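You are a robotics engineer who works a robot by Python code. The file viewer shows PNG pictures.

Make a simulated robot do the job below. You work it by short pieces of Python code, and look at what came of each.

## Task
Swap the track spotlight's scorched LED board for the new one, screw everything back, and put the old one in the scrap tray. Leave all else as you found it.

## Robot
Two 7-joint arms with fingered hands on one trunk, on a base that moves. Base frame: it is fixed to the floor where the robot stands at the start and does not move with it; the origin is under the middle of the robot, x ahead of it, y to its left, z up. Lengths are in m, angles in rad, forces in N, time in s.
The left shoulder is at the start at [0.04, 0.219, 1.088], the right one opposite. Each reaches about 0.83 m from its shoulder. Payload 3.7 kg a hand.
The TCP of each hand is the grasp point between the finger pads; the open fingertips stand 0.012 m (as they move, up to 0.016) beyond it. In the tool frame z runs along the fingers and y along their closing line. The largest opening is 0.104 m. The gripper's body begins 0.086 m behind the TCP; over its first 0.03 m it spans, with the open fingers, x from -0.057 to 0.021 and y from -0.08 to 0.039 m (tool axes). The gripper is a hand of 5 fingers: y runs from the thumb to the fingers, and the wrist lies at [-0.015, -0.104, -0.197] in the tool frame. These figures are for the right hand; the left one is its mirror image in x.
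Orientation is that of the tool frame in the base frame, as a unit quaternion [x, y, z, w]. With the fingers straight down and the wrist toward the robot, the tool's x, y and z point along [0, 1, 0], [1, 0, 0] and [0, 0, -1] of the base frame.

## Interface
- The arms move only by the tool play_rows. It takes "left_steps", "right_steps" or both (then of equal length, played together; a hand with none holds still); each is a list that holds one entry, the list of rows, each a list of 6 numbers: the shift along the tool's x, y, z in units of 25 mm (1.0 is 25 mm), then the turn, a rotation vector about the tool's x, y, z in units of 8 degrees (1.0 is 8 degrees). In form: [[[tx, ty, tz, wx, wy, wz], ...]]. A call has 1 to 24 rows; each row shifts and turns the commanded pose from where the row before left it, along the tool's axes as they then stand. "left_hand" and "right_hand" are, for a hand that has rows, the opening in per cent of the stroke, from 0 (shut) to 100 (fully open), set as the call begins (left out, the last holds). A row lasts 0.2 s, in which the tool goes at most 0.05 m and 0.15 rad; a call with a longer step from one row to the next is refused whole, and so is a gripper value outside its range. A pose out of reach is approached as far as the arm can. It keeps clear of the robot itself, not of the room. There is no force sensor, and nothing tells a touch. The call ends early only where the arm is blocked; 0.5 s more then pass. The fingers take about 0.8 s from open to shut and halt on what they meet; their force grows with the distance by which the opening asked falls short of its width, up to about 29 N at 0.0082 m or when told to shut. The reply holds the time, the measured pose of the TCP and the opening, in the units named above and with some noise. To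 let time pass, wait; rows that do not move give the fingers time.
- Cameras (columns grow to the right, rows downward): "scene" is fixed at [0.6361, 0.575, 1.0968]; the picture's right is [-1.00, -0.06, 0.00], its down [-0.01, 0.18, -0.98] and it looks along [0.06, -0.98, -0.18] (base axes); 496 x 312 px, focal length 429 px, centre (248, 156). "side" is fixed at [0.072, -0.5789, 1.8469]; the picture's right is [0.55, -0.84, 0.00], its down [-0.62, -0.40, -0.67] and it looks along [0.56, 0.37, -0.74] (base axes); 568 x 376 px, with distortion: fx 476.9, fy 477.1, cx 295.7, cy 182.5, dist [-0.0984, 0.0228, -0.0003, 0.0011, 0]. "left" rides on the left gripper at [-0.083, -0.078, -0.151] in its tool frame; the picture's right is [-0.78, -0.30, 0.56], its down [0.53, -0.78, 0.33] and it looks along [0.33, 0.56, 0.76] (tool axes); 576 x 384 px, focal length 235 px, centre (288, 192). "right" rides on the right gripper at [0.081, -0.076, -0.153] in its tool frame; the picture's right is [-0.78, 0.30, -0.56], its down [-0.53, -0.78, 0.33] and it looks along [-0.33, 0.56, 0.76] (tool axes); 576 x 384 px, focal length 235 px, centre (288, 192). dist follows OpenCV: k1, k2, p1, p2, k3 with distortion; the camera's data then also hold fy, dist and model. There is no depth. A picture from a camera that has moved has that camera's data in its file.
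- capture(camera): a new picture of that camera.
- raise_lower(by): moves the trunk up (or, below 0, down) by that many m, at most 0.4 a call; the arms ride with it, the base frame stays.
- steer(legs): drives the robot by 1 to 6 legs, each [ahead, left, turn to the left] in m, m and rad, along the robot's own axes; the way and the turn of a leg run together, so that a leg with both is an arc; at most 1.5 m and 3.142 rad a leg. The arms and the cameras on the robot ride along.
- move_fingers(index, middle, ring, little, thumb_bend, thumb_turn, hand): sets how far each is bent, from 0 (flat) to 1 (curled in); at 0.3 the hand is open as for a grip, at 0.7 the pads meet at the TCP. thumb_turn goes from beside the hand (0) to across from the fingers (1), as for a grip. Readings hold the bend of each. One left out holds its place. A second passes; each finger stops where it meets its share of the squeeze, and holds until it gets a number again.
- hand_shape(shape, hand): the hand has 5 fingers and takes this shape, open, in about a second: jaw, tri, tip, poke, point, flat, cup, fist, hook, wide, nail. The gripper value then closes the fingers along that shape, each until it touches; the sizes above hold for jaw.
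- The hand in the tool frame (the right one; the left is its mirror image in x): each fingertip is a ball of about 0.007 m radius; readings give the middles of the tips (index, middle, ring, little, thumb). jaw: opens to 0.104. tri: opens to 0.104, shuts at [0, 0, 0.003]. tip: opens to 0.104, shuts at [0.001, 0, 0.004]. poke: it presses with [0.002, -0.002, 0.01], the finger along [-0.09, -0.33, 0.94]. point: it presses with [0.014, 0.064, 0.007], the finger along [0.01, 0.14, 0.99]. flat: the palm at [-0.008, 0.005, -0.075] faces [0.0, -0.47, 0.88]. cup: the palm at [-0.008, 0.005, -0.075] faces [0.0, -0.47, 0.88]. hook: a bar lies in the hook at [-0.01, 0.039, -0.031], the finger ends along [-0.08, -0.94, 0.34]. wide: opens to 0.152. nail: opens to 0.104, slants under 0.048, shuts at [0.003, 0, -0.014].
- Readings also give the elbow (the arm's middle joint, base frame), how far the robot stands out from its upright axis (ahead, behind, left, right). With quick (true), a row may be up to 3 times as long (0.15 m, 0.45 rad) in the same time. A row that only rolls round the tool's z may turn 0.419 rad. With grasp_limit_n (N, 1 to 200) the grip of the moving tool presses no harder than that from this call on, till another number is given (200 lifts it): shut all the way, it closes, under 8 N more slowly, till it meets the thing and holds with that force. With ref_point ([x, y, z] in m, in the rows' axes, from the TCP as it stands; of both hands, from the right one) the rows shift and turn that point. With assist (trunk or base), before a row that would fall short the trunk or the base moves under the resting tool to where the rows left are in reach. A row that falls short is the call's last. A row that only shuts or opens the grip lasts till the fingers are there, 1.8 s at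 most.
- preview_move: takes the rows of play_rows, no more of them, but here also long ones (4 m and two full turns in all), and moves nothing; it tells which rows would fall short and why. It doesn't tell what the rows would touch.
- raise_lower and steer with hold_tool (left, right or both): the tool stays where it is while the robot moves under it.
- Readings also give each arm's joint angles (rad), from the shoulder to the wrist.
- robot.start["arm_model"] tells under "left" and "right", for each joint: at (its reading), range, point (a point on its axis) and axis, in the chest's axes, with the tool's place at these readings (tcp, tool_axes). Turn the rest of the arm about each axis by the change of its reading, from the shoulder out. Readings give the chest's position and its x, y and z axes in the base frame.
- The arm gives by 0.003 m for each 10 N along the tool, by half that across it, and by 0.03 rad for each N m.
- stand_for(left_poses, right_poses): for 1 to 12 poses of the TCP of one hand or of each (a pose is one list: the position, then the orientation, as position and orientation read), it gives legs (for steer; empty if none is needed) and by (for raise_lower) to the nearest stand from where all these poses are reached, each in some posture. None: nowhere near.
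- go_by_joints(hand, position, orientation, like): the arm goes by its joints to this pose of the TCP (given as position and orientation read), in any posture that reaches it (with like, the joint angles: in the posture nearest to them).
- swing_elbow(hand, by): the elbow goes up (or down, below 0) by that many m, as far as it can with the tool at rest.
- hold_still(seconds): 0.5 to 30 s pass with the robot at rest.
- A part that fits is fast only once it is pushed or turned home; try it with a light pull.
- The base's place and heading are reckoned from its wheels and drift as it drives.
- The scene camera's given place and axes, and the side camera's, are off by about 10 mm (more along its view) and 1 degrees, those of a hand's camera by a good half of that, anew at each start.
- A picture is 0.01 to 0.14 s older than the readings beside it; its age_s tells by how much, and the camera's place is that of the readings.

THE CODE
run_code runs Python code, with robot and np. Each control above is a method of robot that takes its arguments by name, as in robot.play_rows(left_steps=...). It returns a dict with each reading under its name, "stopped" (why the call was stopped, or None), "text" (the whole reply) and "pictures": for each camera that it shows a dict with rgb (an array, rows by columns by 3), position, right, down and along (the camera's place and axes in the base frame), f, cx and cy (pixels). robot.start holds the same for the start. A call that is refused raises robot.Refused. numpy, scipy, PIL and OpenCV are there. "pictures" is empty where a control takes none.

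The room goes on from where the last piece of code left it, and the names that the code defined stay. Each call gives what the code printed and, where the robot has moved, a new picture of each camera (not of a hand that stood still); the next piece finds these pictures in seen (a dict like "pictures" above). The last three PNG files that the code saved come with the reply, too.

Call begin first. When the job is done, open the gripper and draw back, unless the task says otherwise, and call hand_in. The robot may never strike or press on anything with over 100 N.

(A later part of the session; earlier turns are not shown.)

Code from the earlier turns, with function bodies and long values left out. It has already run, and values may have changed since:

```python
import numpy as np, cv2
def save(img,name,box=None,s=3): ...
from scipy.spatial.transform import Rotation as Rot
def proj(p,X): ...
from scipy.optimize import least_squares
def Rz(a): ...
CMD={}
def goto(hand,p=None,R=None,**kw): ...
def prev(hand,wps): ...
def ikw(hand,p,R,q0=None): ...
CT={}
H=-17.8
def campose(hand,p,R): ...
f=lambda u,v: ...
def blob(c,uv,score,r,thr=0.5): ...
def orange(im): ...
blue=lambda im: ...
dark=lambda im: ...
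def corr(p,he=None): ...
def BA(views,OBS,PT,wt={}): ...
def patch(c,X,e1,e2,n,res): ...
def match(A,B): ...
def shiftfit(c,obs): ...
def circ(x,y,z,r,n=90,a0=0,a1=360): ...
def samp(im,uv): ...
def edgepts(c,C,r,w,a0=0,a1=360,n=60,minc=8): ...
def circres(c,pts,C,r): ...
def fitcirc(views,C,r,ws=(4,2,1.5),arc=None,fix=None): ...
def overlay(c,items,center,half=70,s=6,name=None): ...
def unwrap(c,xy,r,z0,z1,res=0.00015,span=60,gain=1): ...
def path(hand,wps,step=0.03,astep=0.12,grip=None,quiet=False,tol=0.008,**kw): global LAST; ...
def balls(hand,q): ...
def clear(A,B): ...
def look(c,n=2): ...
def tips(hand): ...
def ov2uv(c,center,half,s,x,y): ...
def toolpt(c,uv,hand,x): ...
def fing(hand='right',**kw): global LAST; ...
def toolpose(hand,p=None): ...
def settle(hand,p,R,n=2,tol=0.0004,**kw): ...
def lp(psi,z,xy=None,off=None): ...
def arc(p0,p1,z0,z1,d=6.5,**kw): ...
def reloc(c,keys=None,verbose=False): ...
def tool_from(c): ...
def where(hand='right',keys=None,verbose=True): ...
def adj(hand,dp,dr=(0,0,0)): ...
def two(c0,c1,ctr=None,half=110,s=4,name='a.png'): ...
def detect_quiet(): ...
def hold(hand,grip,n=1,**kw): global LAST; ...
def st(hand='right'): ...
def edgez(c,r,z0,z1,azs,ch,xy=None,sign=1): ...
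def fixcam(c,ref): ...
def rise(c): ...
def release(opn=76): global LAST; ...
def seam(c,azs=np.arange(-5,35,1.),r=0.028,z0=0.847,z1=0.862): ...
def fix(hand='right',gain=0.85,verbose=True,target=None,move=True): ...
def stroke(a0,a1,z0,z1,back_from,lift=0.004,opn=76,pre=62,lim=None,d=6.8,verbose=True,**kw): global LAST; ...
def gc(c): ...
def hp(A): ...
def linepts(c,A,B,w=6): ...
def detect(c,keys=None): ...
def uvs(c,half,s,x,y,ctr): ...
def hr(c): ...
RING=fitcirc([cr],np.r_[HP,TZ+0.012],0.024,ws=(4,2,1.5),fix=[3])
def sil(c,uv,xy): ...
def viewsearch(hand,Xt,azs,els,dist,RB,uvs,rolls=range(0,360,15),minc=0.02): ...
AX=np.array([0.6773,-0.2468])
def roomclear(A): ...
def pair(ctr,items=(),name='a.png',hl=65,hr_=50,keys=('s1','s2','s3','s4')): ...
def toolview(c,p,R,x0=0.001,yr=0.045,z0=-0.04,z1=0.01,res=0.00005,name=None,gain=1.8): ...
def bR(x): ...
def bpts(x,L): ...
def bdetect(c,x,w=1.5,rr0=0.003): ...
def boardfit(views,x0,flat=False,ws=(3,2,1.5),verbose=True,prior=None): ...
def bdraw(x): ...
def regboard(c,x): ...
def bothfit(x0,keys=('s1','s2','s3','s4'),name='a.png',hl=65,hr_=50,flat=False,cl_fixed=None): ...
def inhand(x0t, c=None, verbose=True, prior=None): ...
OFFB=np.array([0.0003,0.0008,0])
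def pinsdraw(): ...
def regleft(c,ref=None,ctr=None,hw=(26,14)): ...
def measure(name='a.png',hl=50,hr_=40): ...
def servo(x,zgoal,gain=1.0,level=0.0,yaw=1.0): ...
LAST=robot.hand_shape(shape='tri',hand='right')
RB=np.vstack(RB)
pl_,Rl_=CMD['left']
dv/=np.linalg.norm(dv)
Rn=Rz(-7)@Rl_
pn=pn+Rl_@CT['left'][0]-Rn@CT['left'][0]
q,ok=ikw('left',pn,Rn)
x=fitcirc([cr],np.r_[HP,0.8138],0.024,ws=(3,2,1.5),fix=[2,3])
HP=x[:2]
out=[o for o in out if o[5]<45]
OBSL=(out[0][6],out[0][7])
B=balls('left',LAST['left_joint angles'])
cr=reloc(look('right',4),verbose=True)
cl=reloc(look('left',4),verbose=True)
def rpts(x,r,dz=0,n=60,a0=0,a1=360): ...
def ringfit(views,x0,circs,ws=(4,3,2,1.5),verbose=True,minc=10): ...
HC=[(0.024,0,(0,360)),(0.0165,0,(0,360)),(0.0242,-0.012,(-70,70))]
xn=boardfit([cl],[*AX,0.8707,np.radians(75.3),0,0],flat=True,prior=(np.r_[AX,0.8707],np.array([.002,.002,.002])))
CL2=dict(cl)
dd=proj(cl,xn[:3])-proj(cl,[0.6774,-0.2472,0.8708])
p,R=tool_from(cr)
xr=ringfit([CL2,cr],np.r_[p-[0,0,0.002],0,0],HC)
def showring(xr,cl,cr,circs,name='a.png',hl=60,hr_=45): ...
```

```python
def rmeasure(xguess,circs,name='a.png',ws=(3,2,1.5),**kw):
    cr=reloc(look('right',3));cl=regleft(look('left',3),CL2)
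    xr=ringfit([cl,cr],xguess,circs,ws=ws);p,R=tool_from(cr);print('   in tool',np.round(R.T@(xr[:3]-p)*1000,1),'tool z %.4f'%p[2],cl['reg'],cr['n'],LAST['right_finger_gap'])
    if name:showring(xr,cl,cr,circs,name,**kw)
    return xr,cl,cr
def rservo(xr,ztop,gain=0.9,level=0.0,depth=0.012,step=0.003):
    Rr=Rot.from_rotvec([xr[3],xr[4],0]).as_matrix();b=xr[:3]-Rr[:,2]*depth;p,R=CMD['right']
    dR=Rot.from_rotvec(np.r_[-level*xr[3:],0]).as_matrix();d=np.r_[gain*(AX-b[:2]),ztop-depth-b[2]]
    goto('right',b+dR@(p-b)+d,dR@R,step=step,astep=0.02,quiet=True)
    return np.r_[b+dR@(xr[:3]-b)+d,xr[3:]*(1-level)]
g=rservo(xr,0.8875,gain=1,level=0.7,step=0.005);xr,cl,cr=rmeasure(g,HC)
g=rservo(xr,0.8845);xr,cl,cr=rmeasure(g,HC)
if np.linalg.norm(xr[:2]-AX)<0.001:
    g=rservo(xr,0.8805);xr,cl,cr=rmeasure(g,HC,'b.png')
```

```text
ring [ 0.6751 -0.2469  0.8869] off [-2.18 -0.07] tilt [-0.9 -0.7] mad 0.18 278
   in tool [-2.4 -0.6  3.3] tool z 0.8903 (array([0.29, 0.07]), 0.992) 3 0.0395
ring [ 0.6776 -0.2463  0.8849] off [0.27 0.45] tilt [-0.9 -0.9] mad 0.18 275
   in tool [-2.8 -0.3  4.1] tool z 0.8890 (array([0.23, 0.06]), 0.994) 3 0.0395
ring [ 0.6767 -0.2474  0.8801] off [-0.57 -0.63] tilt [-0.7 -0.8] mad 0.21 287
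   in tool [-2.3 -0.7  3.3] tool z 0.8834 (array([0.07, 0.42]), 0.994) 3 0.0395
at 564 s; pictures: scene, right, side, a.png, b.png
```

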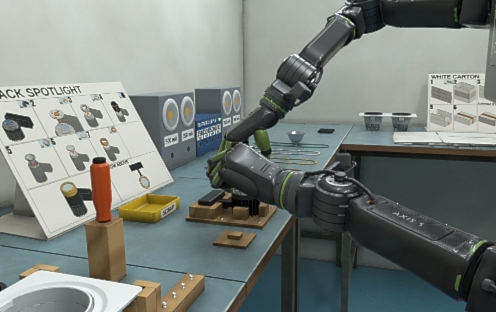

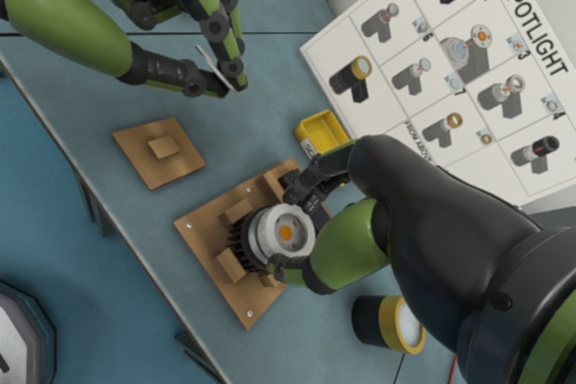

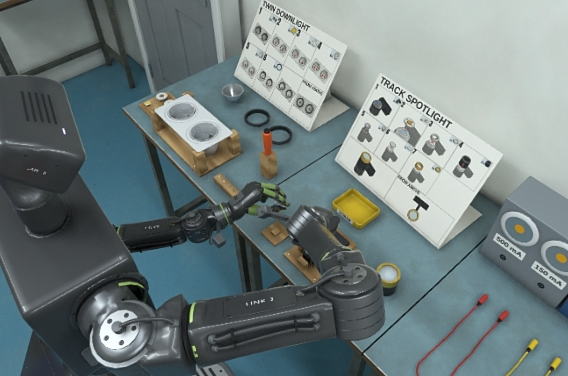

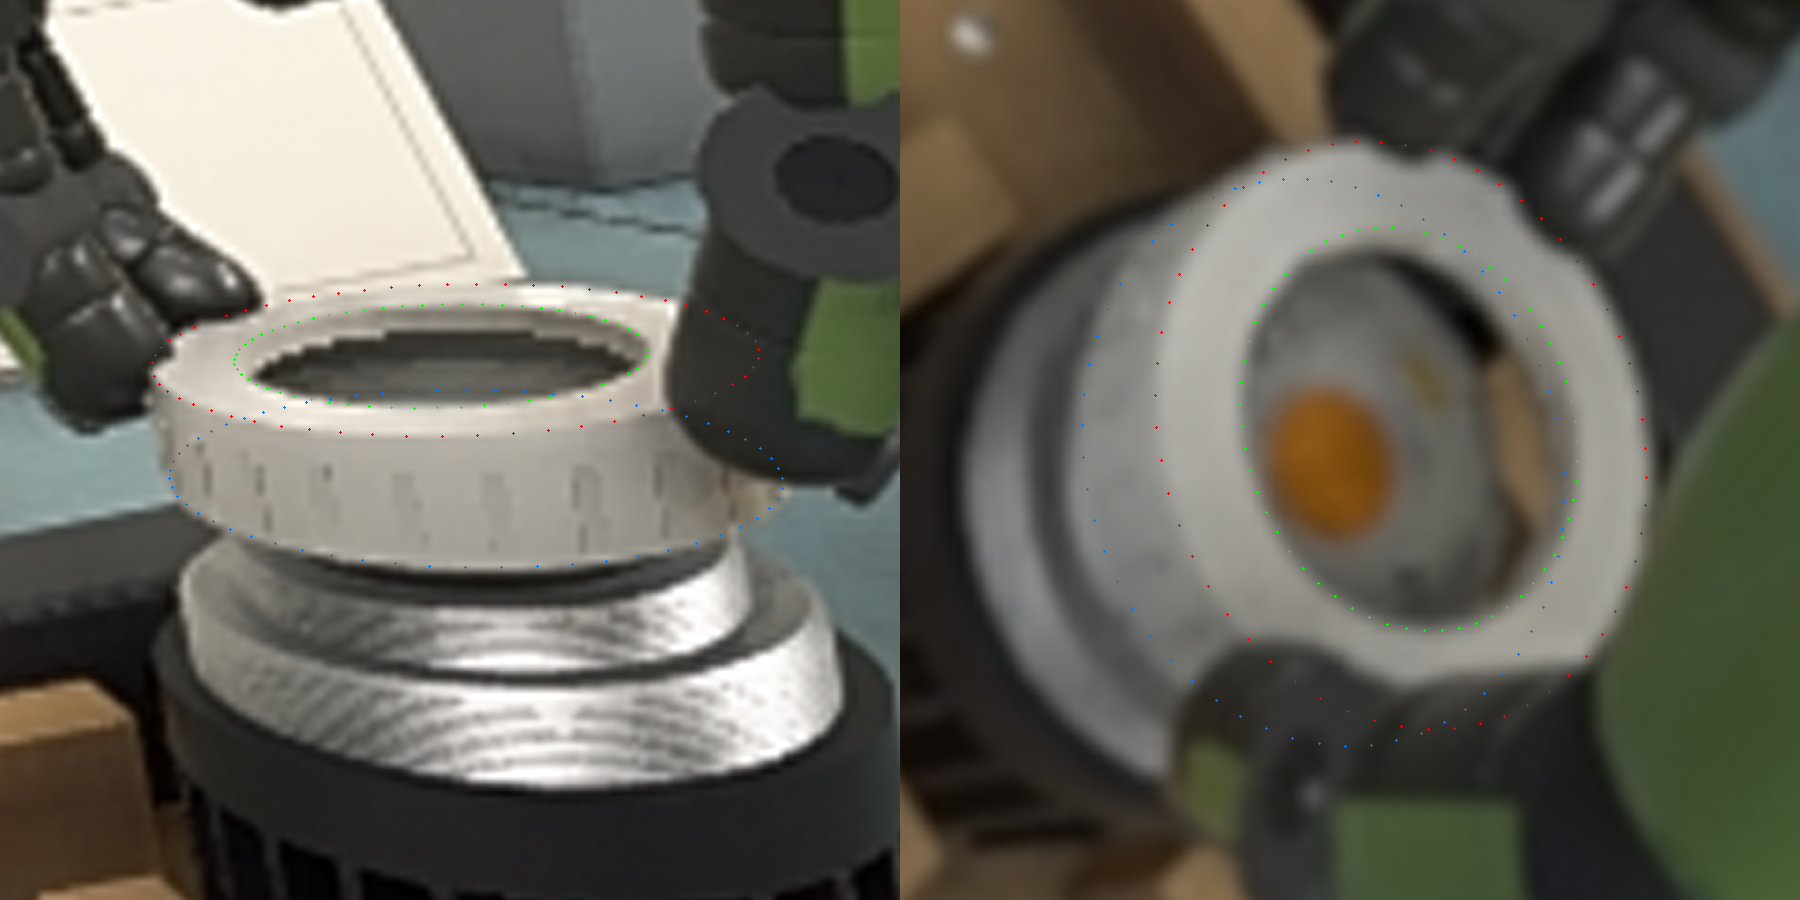

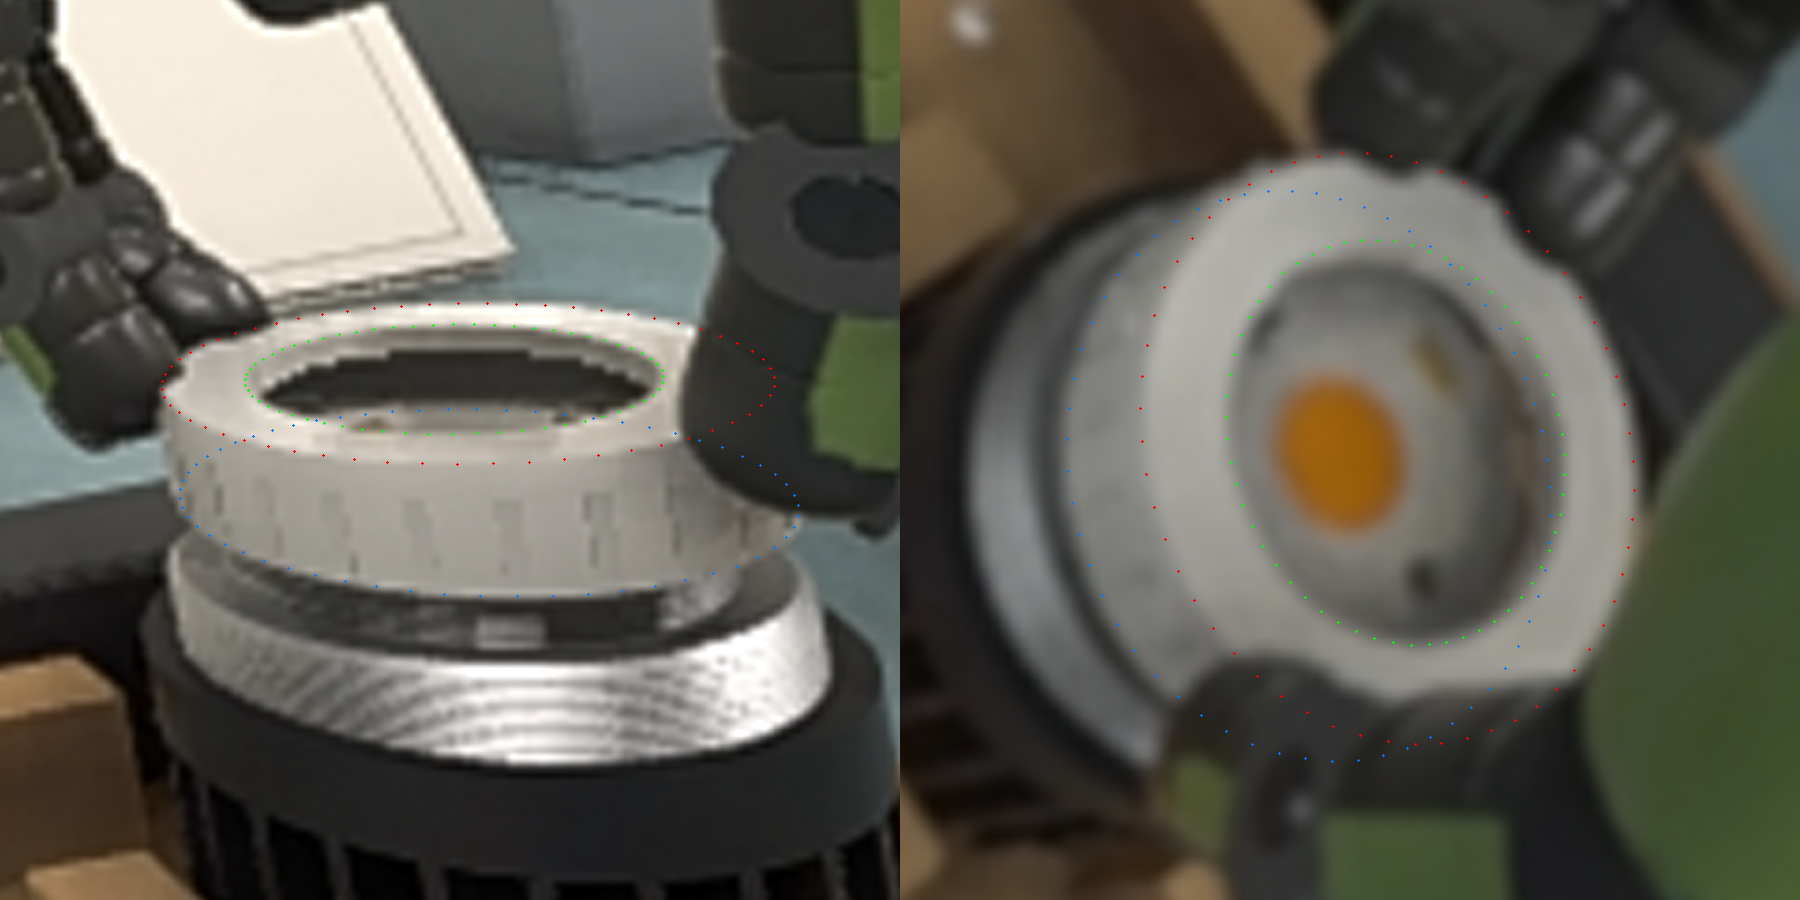

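```python
g=rservo(xr,0.8765,gain=0.7,step=0.0015);xr,cl,cr=rmeasure(g,HC,'a.png')
hold('right',56,2);xr,cl,cr=rmeasure(xr,HC,'b.png')
```

```text
ring [ 0.6773 -0.2465  0.8769] off [0.03 0.27] tilt [-0.   0.1] mad 0.20 282
   in tool [-2.2 -1.3  6.1] tool z 0.8830 (array([0.29, 0.53]), 0.986) 3 0.0397
gap 0.0582 tips [[9.0, 36.1, 3.8], [-9.0, 35.8, 3.6], [-25.1, -6.7, -56.0], [-0.1, -36.8, 3.9]] err [-0.8 -1.1 -2. ] [0.15 0.2  0.14] None
ring [ 0.6776 -0.2464  0.877 ] off [0.26 0.37] tilt [-0. -0.] mad 0.20 326
   in tool [-1.9  0.2  1.8] tool z 0.8788 (array([0.26, 0.51]), 0.988) 3 0.0582
at 566 s; pictures: scene, right, side, a.png, b.png
```

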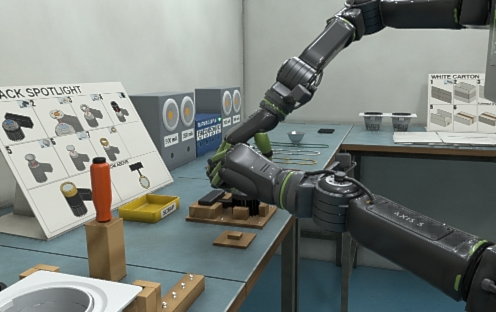

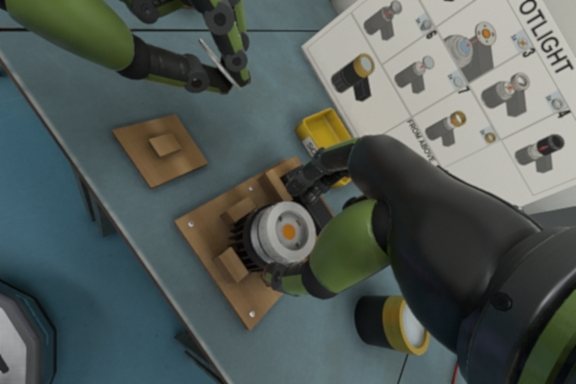

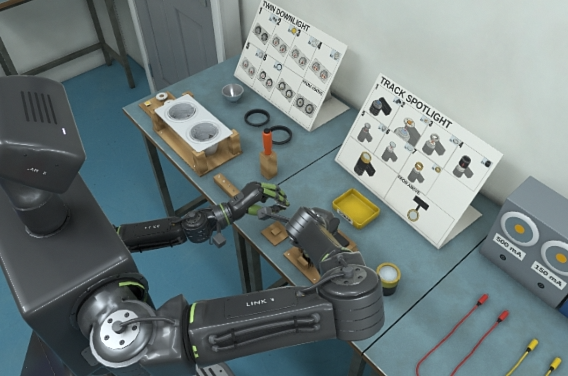

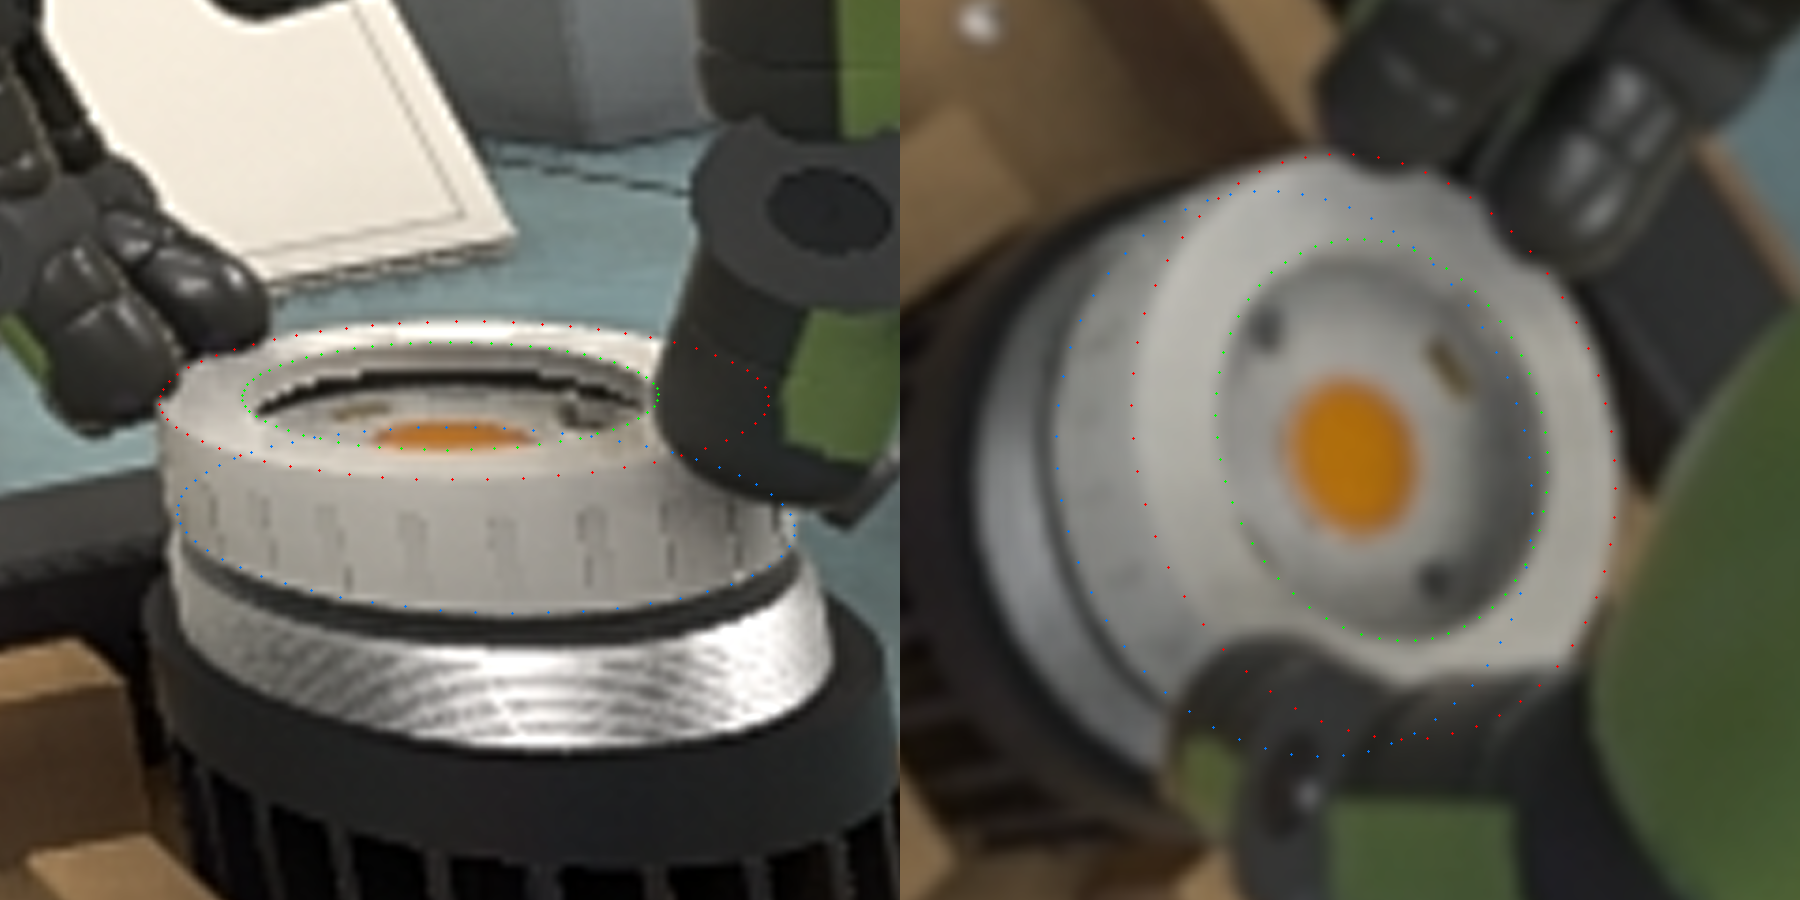

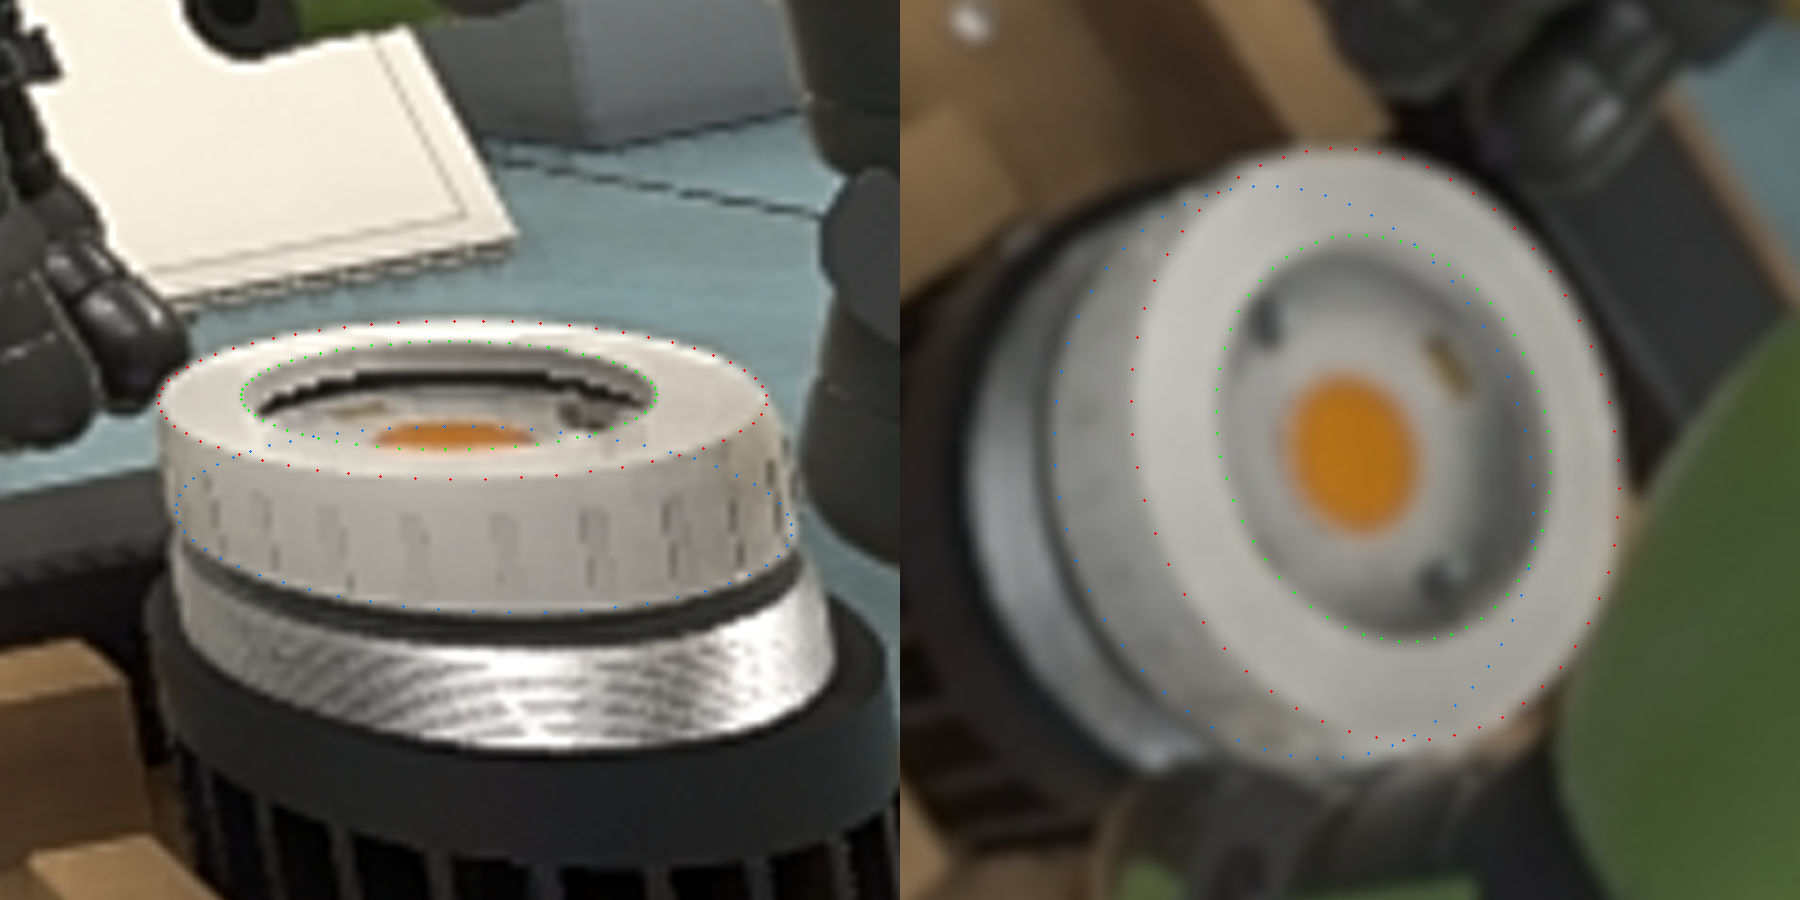

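```python
def hgap(c=None):
    c=regleft(c or look('left',2),CL2);az=np.arange(-5,30,1.5)
    t=edgez(c,.024,.871,.882,np.arange(165,200,1.5),lambda v:v[:,0]-v[:,2],sign=-1)
    b=edgez(c,.0243,.8603,.869,az,lambda v:v.mean(1),sign=1);k=edgez(c,.0247,.849,.857,az,lambda v:v.mean(1))
    return dict(top=round(t,2),bot=round(b,2),d=round(t-k,2),d2=round(b-k,2))
def screw(z,press,lim,back=True,opn=66,pre=54,lift=0.001,a0=30,a1=-60,pitch=0.00025,d=6.8,verbose=True):
    global LAST
    if back:
        zb=CMD['right'][0][2]
        assert path('right',[lp(back if back is not True else a1,zb+lift)]+arc(back if back is not True else a1,a0,zb+lift,z+lift,d=6.8),quiet=True,grip=opn)
    fix(move=False,verbose=False);goto('right',*lp(a0,z),grip=pre,quiet=True)
    LAST=robot.play_rows(right_steps=[[[0.]*6]*2],right_hand=0.,grasp_limit_n=lim)
    ok=path('right',[lp(a0,z-press)]+arc(a0,a1,z-press,z-press-pitch,d=d),quiet=True)
    if verbose:st()
    return ok
AX=np.array([0.6774,-0.2467]);print({k:float(v) for k,v in hgap().items()});HS=0
for i in range(4):
    screw(0.8756-i*.00025,0.0012,10,back=(i>0));release(66);HS+=90
    path('right',[lp(-60,0.8762)]+arc(-60,30,0.8762,0.8762,d=6.8),quiet=True) if False else None
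    c1=look('left',2);print(HS,{k:float(v) for k,v in hgap(c1).items()})
overlay(regleft(c1,CL2),[],np.r_[AX,0.87],70,7,'a.png');
```

```text
{'top': 877.24, 'bot': 864.74, 'd': 24.34, 'd2': 11.84}
gap 0.0409 tips [[9.1, 27.0, 4.3], [-9.1, 28.1, 4.9], [-24.9, -4.4, -64.4], [0.2, -29.8, 2.8]] err [-0.9  1.6  0.4] [-0.11 -0.01 -0.14]
90 {'top': 876.94, 'bot': 864.2, 'd': 24.35, 'd2': 11.61}
gap 0.039 tips [[9.3, 26.5, 4.1], [-8.7, 25.7, 4.3], [-24.6, -3.8, -66.6], [-0.2, -31.1, 2.6]] err [-1.9 -0.8  0.6] [-0.04  0.34 -0.03]
180 {'top': 876.29, 'bot': 863.74, 'd': 24.08, 'd2': 11.53}
gap 0.0403 tips [[8.9, 27.0, 4.1], [-10.3, 25.7, 4.3], [-25.4, -4.3, -66.2], [1.4, -30.2, 2.8]] err [-2.2  0.   0.2] [-0.24  0.09 -0.27]
270 {'top': 876.48, 'bot': 864.02, 'd': 23.57, 'd2': 11.11}
gap 0.0417 tips [[9.1, 26.6, 4.0], [-9.0, 27.9, 3.5], [-25.2, -5.5, -66.0], [0.1, -30.3, 3.0]] err [-2.1  0.6  0.2] [-0.02  0.23 -0.27]
360 {'top': 875.99, 'bot': 863.32, 'd': 23.6, 'd2': 10.94}
at 610 s; pictures: scene, right, side, a.png
```

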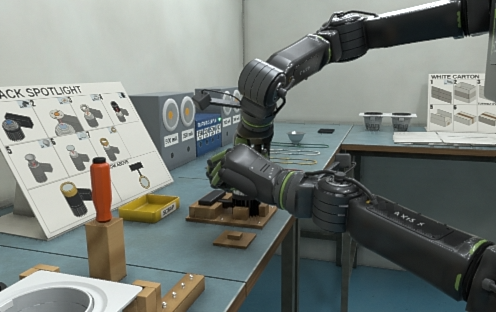

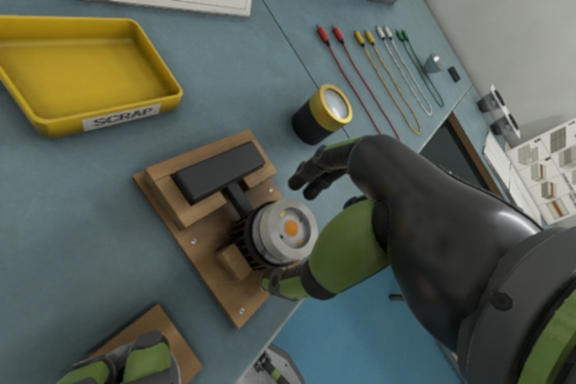

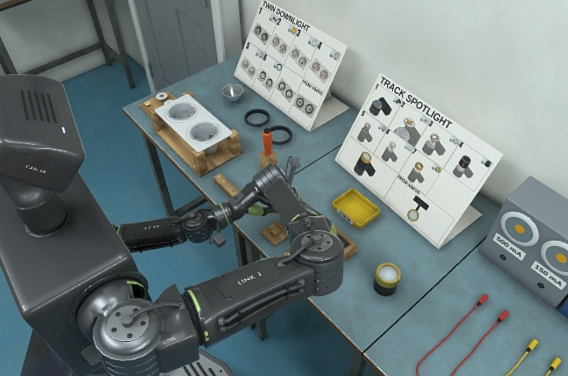

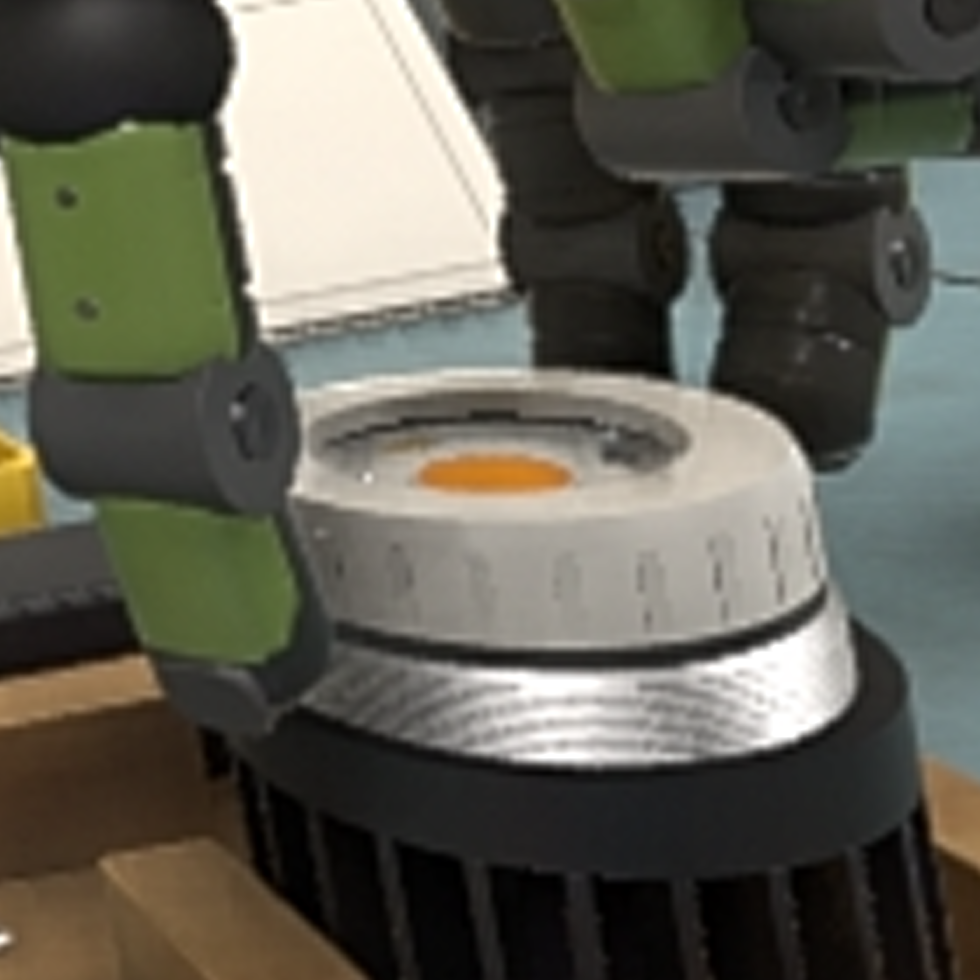

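```python
for i in range(7):
    screw(0.8748-i*.00022,0.0005,10);tx=LAST['right_fingertips'][4][0];release(66);HS+=90
    c1=look('left',2);print(HS,{k:float(v) for k,v in hgap(c1).items()})
    if tx<-0.004:break
overlay(regleft(c1,CL2),[],np.r_[AX,0.87],70,7,'a.png');
```

```text
gap 0.041 tips [[9.0, 26.9, 4.3], [-8.9, 27.0, 3.4], [-24.5, -5.0, -64.0], [0.5, -30.2, 2.2]] err [-0.2  0.7 -0.7] [0.11 0.01 0.09]
450 {'top': 876.11, 'bot': 863.57, 'd': 23.1, 'd2': 10.55}
gap 0.0421 tips [[8.5, 28.5, 4.0], [-8.8, 28.4, 4.5], [-24.0, -3.3, -66.5], [1.1, -29.8, 3.0]] err [1.  0.  1.2] [0.07 0.47 0.09]
540 {'top': 875.92, 'bot': 863.44, 'd': 22.8, 'd2': 10.31}
gap 0.0418 tips [[9.1, 28.1, 3.9], [-9.1, 27.7, 4.4], [-25.5, -4.2, -65.2], [-0.2, -29.4, 2.9]] err [-0.7  0.6  0.8] [-0.14  0.22 -0.03]
630 {'top': 875.54, 'bot': 863.25, 'd': 22.52, 'd2': 10.23}
gap 0.0412 tips [[9.1, 28.3, 4.1], [-9.1, 28.0, 4.2], [-25.8, -4.0, -66.3], [0.1, -29.4, 3.4]] err [-0.   0.8  0. ] [-0.    0.   -0.27]
720 {'top': 875.37, 'bot': 862.99, 'd': 22.25, 'd2': 9.86}
gap 0.041 tips [[9.5, 27.7, 3.9], [-8.5, 28.0, 4.0], [-24.8, -3.8, -66.3], [0.2, -29.3, 2.9]] err [-0.3  1.  -0.3] [-0.02  0.23 -0.03]
810 {'top': 875.08, 'bot': 862.65, 'd': 22.42, 'd2': 9.98}
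gap 0.039 tips [[9.5, 26.9, 4.6], [-9.1, 26.6, 3.9], [-25.0, -4.3, -66.6], [0.0, -30.1, 2.7]] err [-1.   1.1  0.1] [-0.37  0.19 -0.27]
900 {'top': 874.47, 'bot': 861.98, 'd': 22.08, 'd2': 9.59}
gap 0.0408 tips [[9.5, 27.9, 4.0], [-9.2, 27.0, 4.2], [-24.8, -5.1, -65.2], [0.1, -29.7, 2.9]] err [-0.8  1.7 -0.3] [ 0.19  0.37 -0.27]
990 {'top': 874.54, 'bot': 862.32, 'd': 21.71, 'd2': 9.49}
at 688 s; pictures: scene, side, a.png
```

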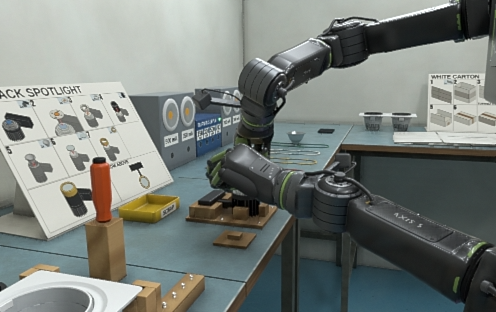

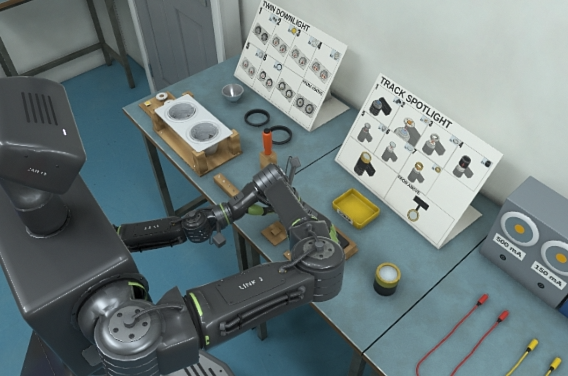

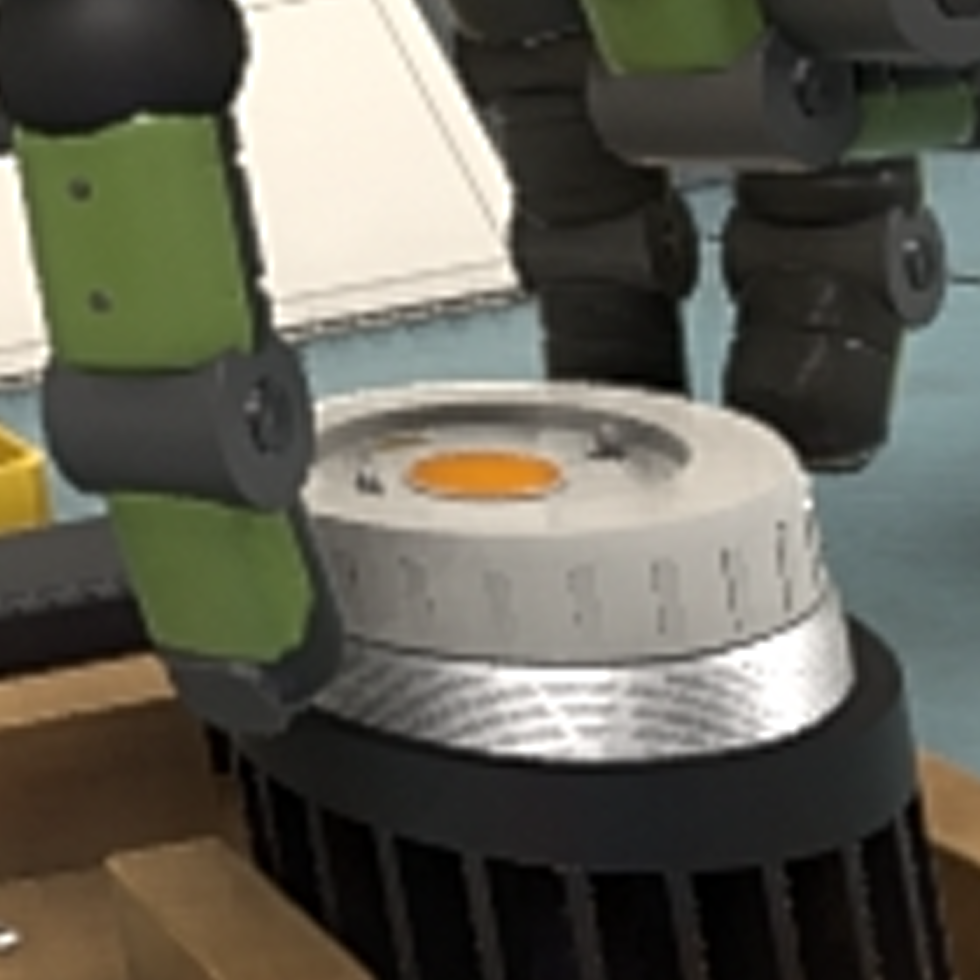

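```python
def ribphase(c):
    c=regleft(c,CL2);az0=np.degrees(np.arctan2(*(c['position'][:2]-AX)[::-1]));a=np.arange(-15,30,0.25);z=np.arange(0.8645,0.870,0.0003);aa,zz=np.meshgrid(np.radians(az0+a),z)
    v=samp(c['rgb'].astype(np.float32).mean(2),proj(c,np.c_[AX[0]+.0243*np.cos(aa.ravel()),AX[1]+.0243*np.sin(aa.ravel()),zz.ravel()]).reshape(*aa.shape,2)).mean(0)
    v=np.clip(np.polyval(np.polyfit(a,v,2),a)-v,0,None);F=(v*np.exp(1j*np.radians(24*a))).sum();return round(float(np.degrees(np.angle(F))/24),1),round(float(abs(F)/len(a)),1)
screw(0.8735,0.0003,25,a0=36,a1=30,back=-60,pitch=0);a=30;print(ribphase(look('left')))
for i in range(14):
    path('right',arc(a,a-6,0.8732,0.8732,d=3),quiet=True);a-=6
    print(a,ribphase(look('left')),end=' ');st()
    if LAST['right_fingertips'][4][0]<-0.0055:break
overlay(regleft(look('left'),CL2),[],np.r_[AX,0.87],70,7,'a.png');
```

```text
gap 0.0367 tips [[9.5, 25.6, 3.8], [-9.1, 26.6, 3.1], [-25.4, -5.9, -64.0], [-0.7, -29.0, 2.5]] err [-0.2  1.4  3.4] [-0.   0.   0.3]
(-5.9, 1.4)
24 (3.8, 1.2) gap 0.0365 tips [[9.0, 25.6, 3.6], [-9.1, 26.6, 3.1], [-23.9, -4.9, -64.9], [-1.3, -28.8, 3.3]] err [-0.5  1.1  3.4] [-0.09  0.08 -0.04]
18 (-1.7, 1.5) gap 0.0365 tips [[9.0, 25.6, 3.6], [-9.1, 26.6, 3.1], [-23.9, -4.9, -64.9], [-1.3, -28.8, 3.3]] err [-0.5  1.2  3.5] [0.08 0.08 0.12]
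12 (6.5, 0.9) gap 0.0363 tips [[10.7, 24.6, 3.6], [-9.1, 26.6, 3.1], [-25.7, -3.8, -65.3], [-0.1, -29.9, 2.5]] err [-0.5  1.   3.5] [-0.01 -0.16  0.05]
6 (-0.5, 1.3) gap 0.0363 tips [[10.7, 24.6, 3.6], [-9.1, 26.6, 3.1], [-25.7, -3.8, -65.3], [-0.1, -29.9, 2.5]] err [-0.5  0.8  3.6] [ 0.23 -0.11 -0.13]
0 (-6.4, 1.6) gap 0.0363 tips [[10.7, 24.6, 3.6], [-9.1, 26.6, 3.1], [-25.7, -3.8, -65.3], [-0.1, -29.9, 2.5]] err [-0.5  0.8  3.5] [ 0.16 -0.03  0.07]
-6 (3.6, 3.1) gap 0.0363 tips [[10.7, 24.6, 3.6], [-9.1, 26.6, 3.1], [-25.7, -3.8, -65.3], [-0.1, -29.9, 2.5]] err [-0.7  0.2  2.9] [0.19 0.13 0.29]
-12 (-6.1, 0.5) gap 0.0369 tips [[8.7, 25.9, 4.4], [-9.8, 25.6, 3.5], [-25.7, -3.8, -65.3], [0.7, -29.0, 2.9]] err [-0.6  0.3  2.8] [ 0.27 -0.24  0.31]
-18 (-0.7, 2.5) gap 0.0368 tips [[8.7, 25.9, 4.4], [-8.6, 25.7, 2.6], [-25.7, -3.8, -65.3], [0.7, -29.0, 2.9]] err [-0.5 -0.1  2.8] [ 0.15  0.21 -0.2 ]
-24 (-5.0, 2.6) gap 0.0367 tips [[7.9, 24.6, 3.9], [-8.1, 25.9, 2.7], [-25.7, -3.8, -65.3], [-0.8, -28.8, 2.4]] err [-0.3  0.5  2.9] [ 0.05 -0.1   0.06]
-30 (2.3, 1.3) gap 0.0365 tips [[7.9, 24.6, 3.9], [-8.1, 25.9, 2.7], [-25.7, -3.8, -65.3], [-0.8, -28.8, 2.4]] err [-0.4  0.3  3. ] [ 0.04 -0.11  0.11]
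-36 (-5.2, 0.7) gap 0.0365 tips [[7.9, 24.6, 3.9], [-8.1, 25.9, 2.7], [-25.7, -3.8, -65.3], [-0.8, -28.8, 2.4]] err [-0.5  0.1  3. ] [-0.11 -0.04 -0.09]
-42 (0.0, 3.1) gap 0.0365 tips [[7.9, 24.6, 3.9], [-8.1, 25.9, 2.7], [-25.7, -3.8, -65.3], [-1.8, -28.6, 2.9]] err [0.6 0.9 4.5] [-0.31  0.27  0.18]
-48 (-5.5, 3.3) gap 0.0357 tips [[9.0, 24.9, 3.5], [-9.8, 25.2, 2.9], [-25.7, -3.8, -65.3], [-0.8, -29.2, 2.9]] err [ 0.  -0.2  3.2] [-0.25  0.06  0.17]
-54 (5.2, 2.8) gap 0.0355 tips [[10.1, 25.5, 3.8], [-9.5, 26.0, 4.0], [-25.7, -3.8, -65.3], [-2.3, -29.3, 2.9]] err [0.3 0.1 3. ] [-0.1  -0.13  0.22]
at 705 s; pictures: scene, right, side, a.png
```

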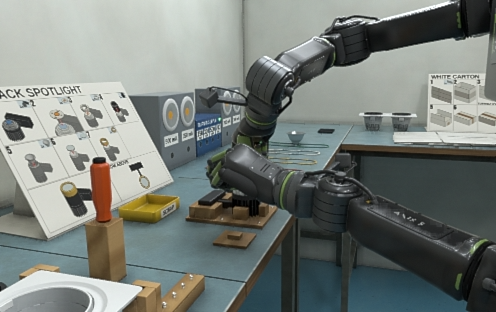

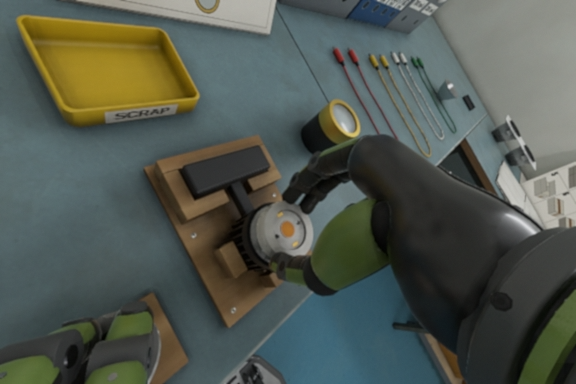

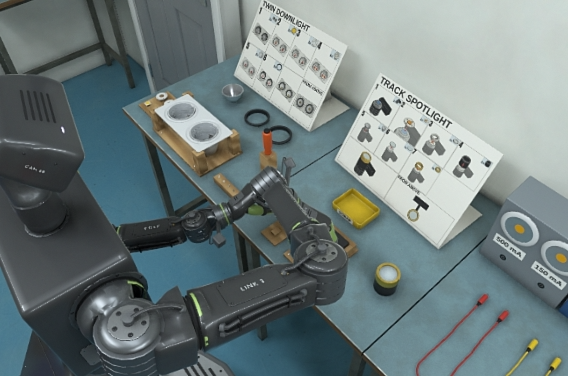

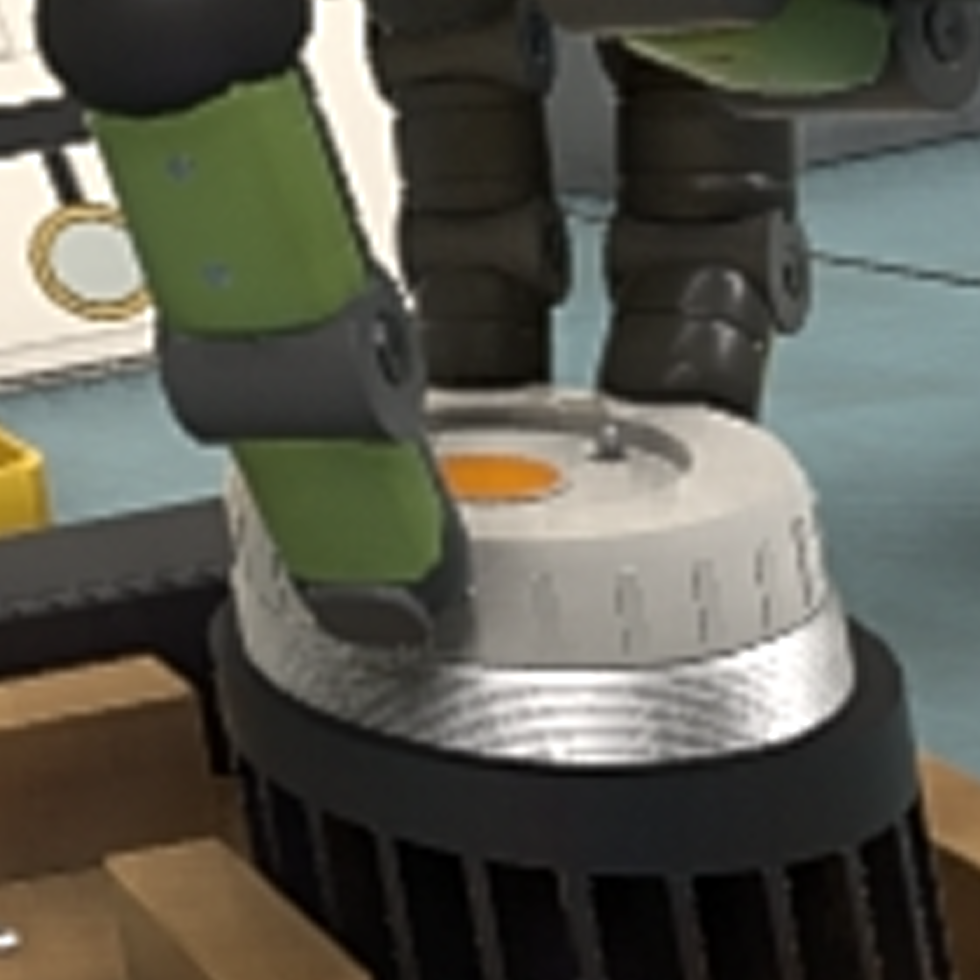

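```python
release(66);where()
path('right',arc(-54,30,0.8745,0.8745,d=6.8),quiet=True);fix();fix(target=lp(30,0.8733));where()
hold('right',54,1);hold('right',0,3,grasp_limit_n=25);a=30;print(ribphase(look('left')))
for i in range(12):
    path('right',arc(a,a-5,0.8733,0.8733,d=2.5),quiet=True);a-=5
    print(a,ribphase(look('left')),end=' ');st()
    if LAST['right_fingertips'][4][0]<-0.0055:break
overlay(regleft(look('left'),CL2),[],np.r_[AX,0.87],70,7,'a.png');
```

```text
reloc ['s1', 's3', 's4'] [-0.18  0.39  0.73  0.02  0.2   0.08] res [-0.02  0.11  0.05 -0.01 -0.02 -0.13]
right seen - cmd mm [-1.65  2.11  0.7 ] deg [ 0.14 -0.02 -0.22] n 3
fix [-1.1 -0.7  0.8] [0.03 0.17 0.15] 3 | fix [ 0.5 -1.2 -0.4] [ 0.13  0.04 -0.06] 3 | reloc ['s1', 's2', 's3'] [-0.5   0.34  0.85  0.07  0.2   0.46] res [ 0.    0.01  0.05  0.09 -0.06 -0.13]
right seen - cmd mm [-0.49  0.68  0.46] deg [ 0.02  0.05 -0.  ] n 3
gap 0.0555 tips [[8.2, 35.0, 3.3], [-9.5, 35.2, 4.5], [-25.5, -6.8, -54.9], [-0.1, -36.4, 2.8]] err [-0.2  0.8  0.4] [ 0.16  0.02 -0.02] None
gap 0.0382 tips [[8.7, 27.8, 4.0], [-9.5, 27.3, 2.8], [-25.4, -7.5, -60.8], [-0.4, -28.7, 2.0]] err [-0.4  1.   0. ] [0.07 0.09 0.14] None
(5.4, 1.4)
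25 (5.2, 1.4) gap 0.0369 tips [[8.5, 25.6, 3.7], [-8.1, 26.9, 3.9], [-25.0, -4.1, -64.6], [-4.1, -29.3, 3.4]] err [-1.9  2.4 -0.6] [0.07 0.25 0.18]
20 (0.2, 1.4) gap 0.0363 tips [[8.5, 25.6, 3.7], [-8.1, 26.9, 3.9], [-24.4, -4.4, -65.6], [-2.7, -29.4, 3.3]] err [-1.6  2.2 -0.6] [-0.08  0.08  0.07]
15 (-3.0, 1.4) gap 0.0363 tips [[8.5, 25.6, 3.7], [-8.1, 26.9, 3.9], [-24.4, -4.4, -65.6], [-1.7, -29.1, 2.6]] err [-1.5  2.5 -0.8] [ 0.   -0.    0.05]
10 (-4.6, 0.8) gap 0.0365 tips [[8.5, 25.6, 3.7], [-8.1, 26.9, 3.9], [-24.4, -4.4, -65.6], [-0.6, -28.1, 2.5]] err [-1.5  2.9 -0.8] [ 0.   -0.    0.26]
5 (5.7, 3.3) gap 0.0362 tips [[8.5, 25.6, 3.7], [-8.2, 28.0, 4.5], [-24.4, -4.4, -65.6], [1.1, -28.9, 2.8]] err [-0.1  3.4 -1. ] [ 0.16 -0.02  0.78]
0 (3.1, 4.6) gap 0.0359 tips [[9.4, 24.8, 4.4], [-8.2, 28.0, 4.5], [-24.4, -4.4, -65.6], [-0.6, -29.2, 3.6]] err [0.4 4.5 0.3] [-0.09 -0.07  0.97]
-5 (1.7, 4.2) gap 0.0357 tips [[9.0, 25.3, 4.7], [-9.3, 28.9, 4.3], [-24.4, -4.4, -65.6], [-2.7, -28.3, 3.0]] err [0.3 4.4 0.4] [ 0.03 -0.25  1.04]
-10 (0.6, 1.1) gap 0.0285 tips [[6.9, 14.8, 1.7], [-10.2, 21.0, 2.2], [-24.4, -4.4, -65.6], [18.0, -3.6, -4.6]] err [4.4 5.  2.3] [-0.21 -0.53  0.06]
SHORT/STOPPED None (array([7.0522, 1.0375, 6.5   ]), array([-0.3203, -1.0881, -0.226 ]))
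-15 (6.7, 0.8) gap 0.0121 tips [[8.7, 9.3, 2.5], [-9.8, 14.0, 2.7], [-24.4, -4.4, -65.6], [12.1, 4.2, -3.0]] err [0. 0. 0.] [0. 0. 0.]
SHORT/STOPPED None (array([5.637 , 0.6161, 6.6   ]), array([-0.3633, -0.5608,  0.2639]))
Traceback (most recent call last):
  File "code86", line 7, in <module>
    print(a,ribphase(look('left')),end=' ');st()
            ~~~~~~~~^^^^^^^^^^^^^^
  File "code85", line 3, in ribphase
    c=regleft(c,CL2);az0=np.degrees(np.arctan2(*(c['position'][:2]-AX)[::-1]));a=np.arange(-15,30,0.25);z=np.arange(0.8645,0.870,0.0003);aa,zz=np.meshgrid(np.radians(az0+a),z)
  File "code73", line 10, in regleft
    q=dict(ref);q['rgb']=c['rgb'];q['cx']=ref['cx']+dd[0];q['cy']=ref['cy']+dd[1];q['reg']=(np.round(dd,2),round(float(qq),3));return q
                                                    ~~^^^
TypeError: 'NoneType' object is not subscriptable
at 723 s; pictures: scene, right, side
```

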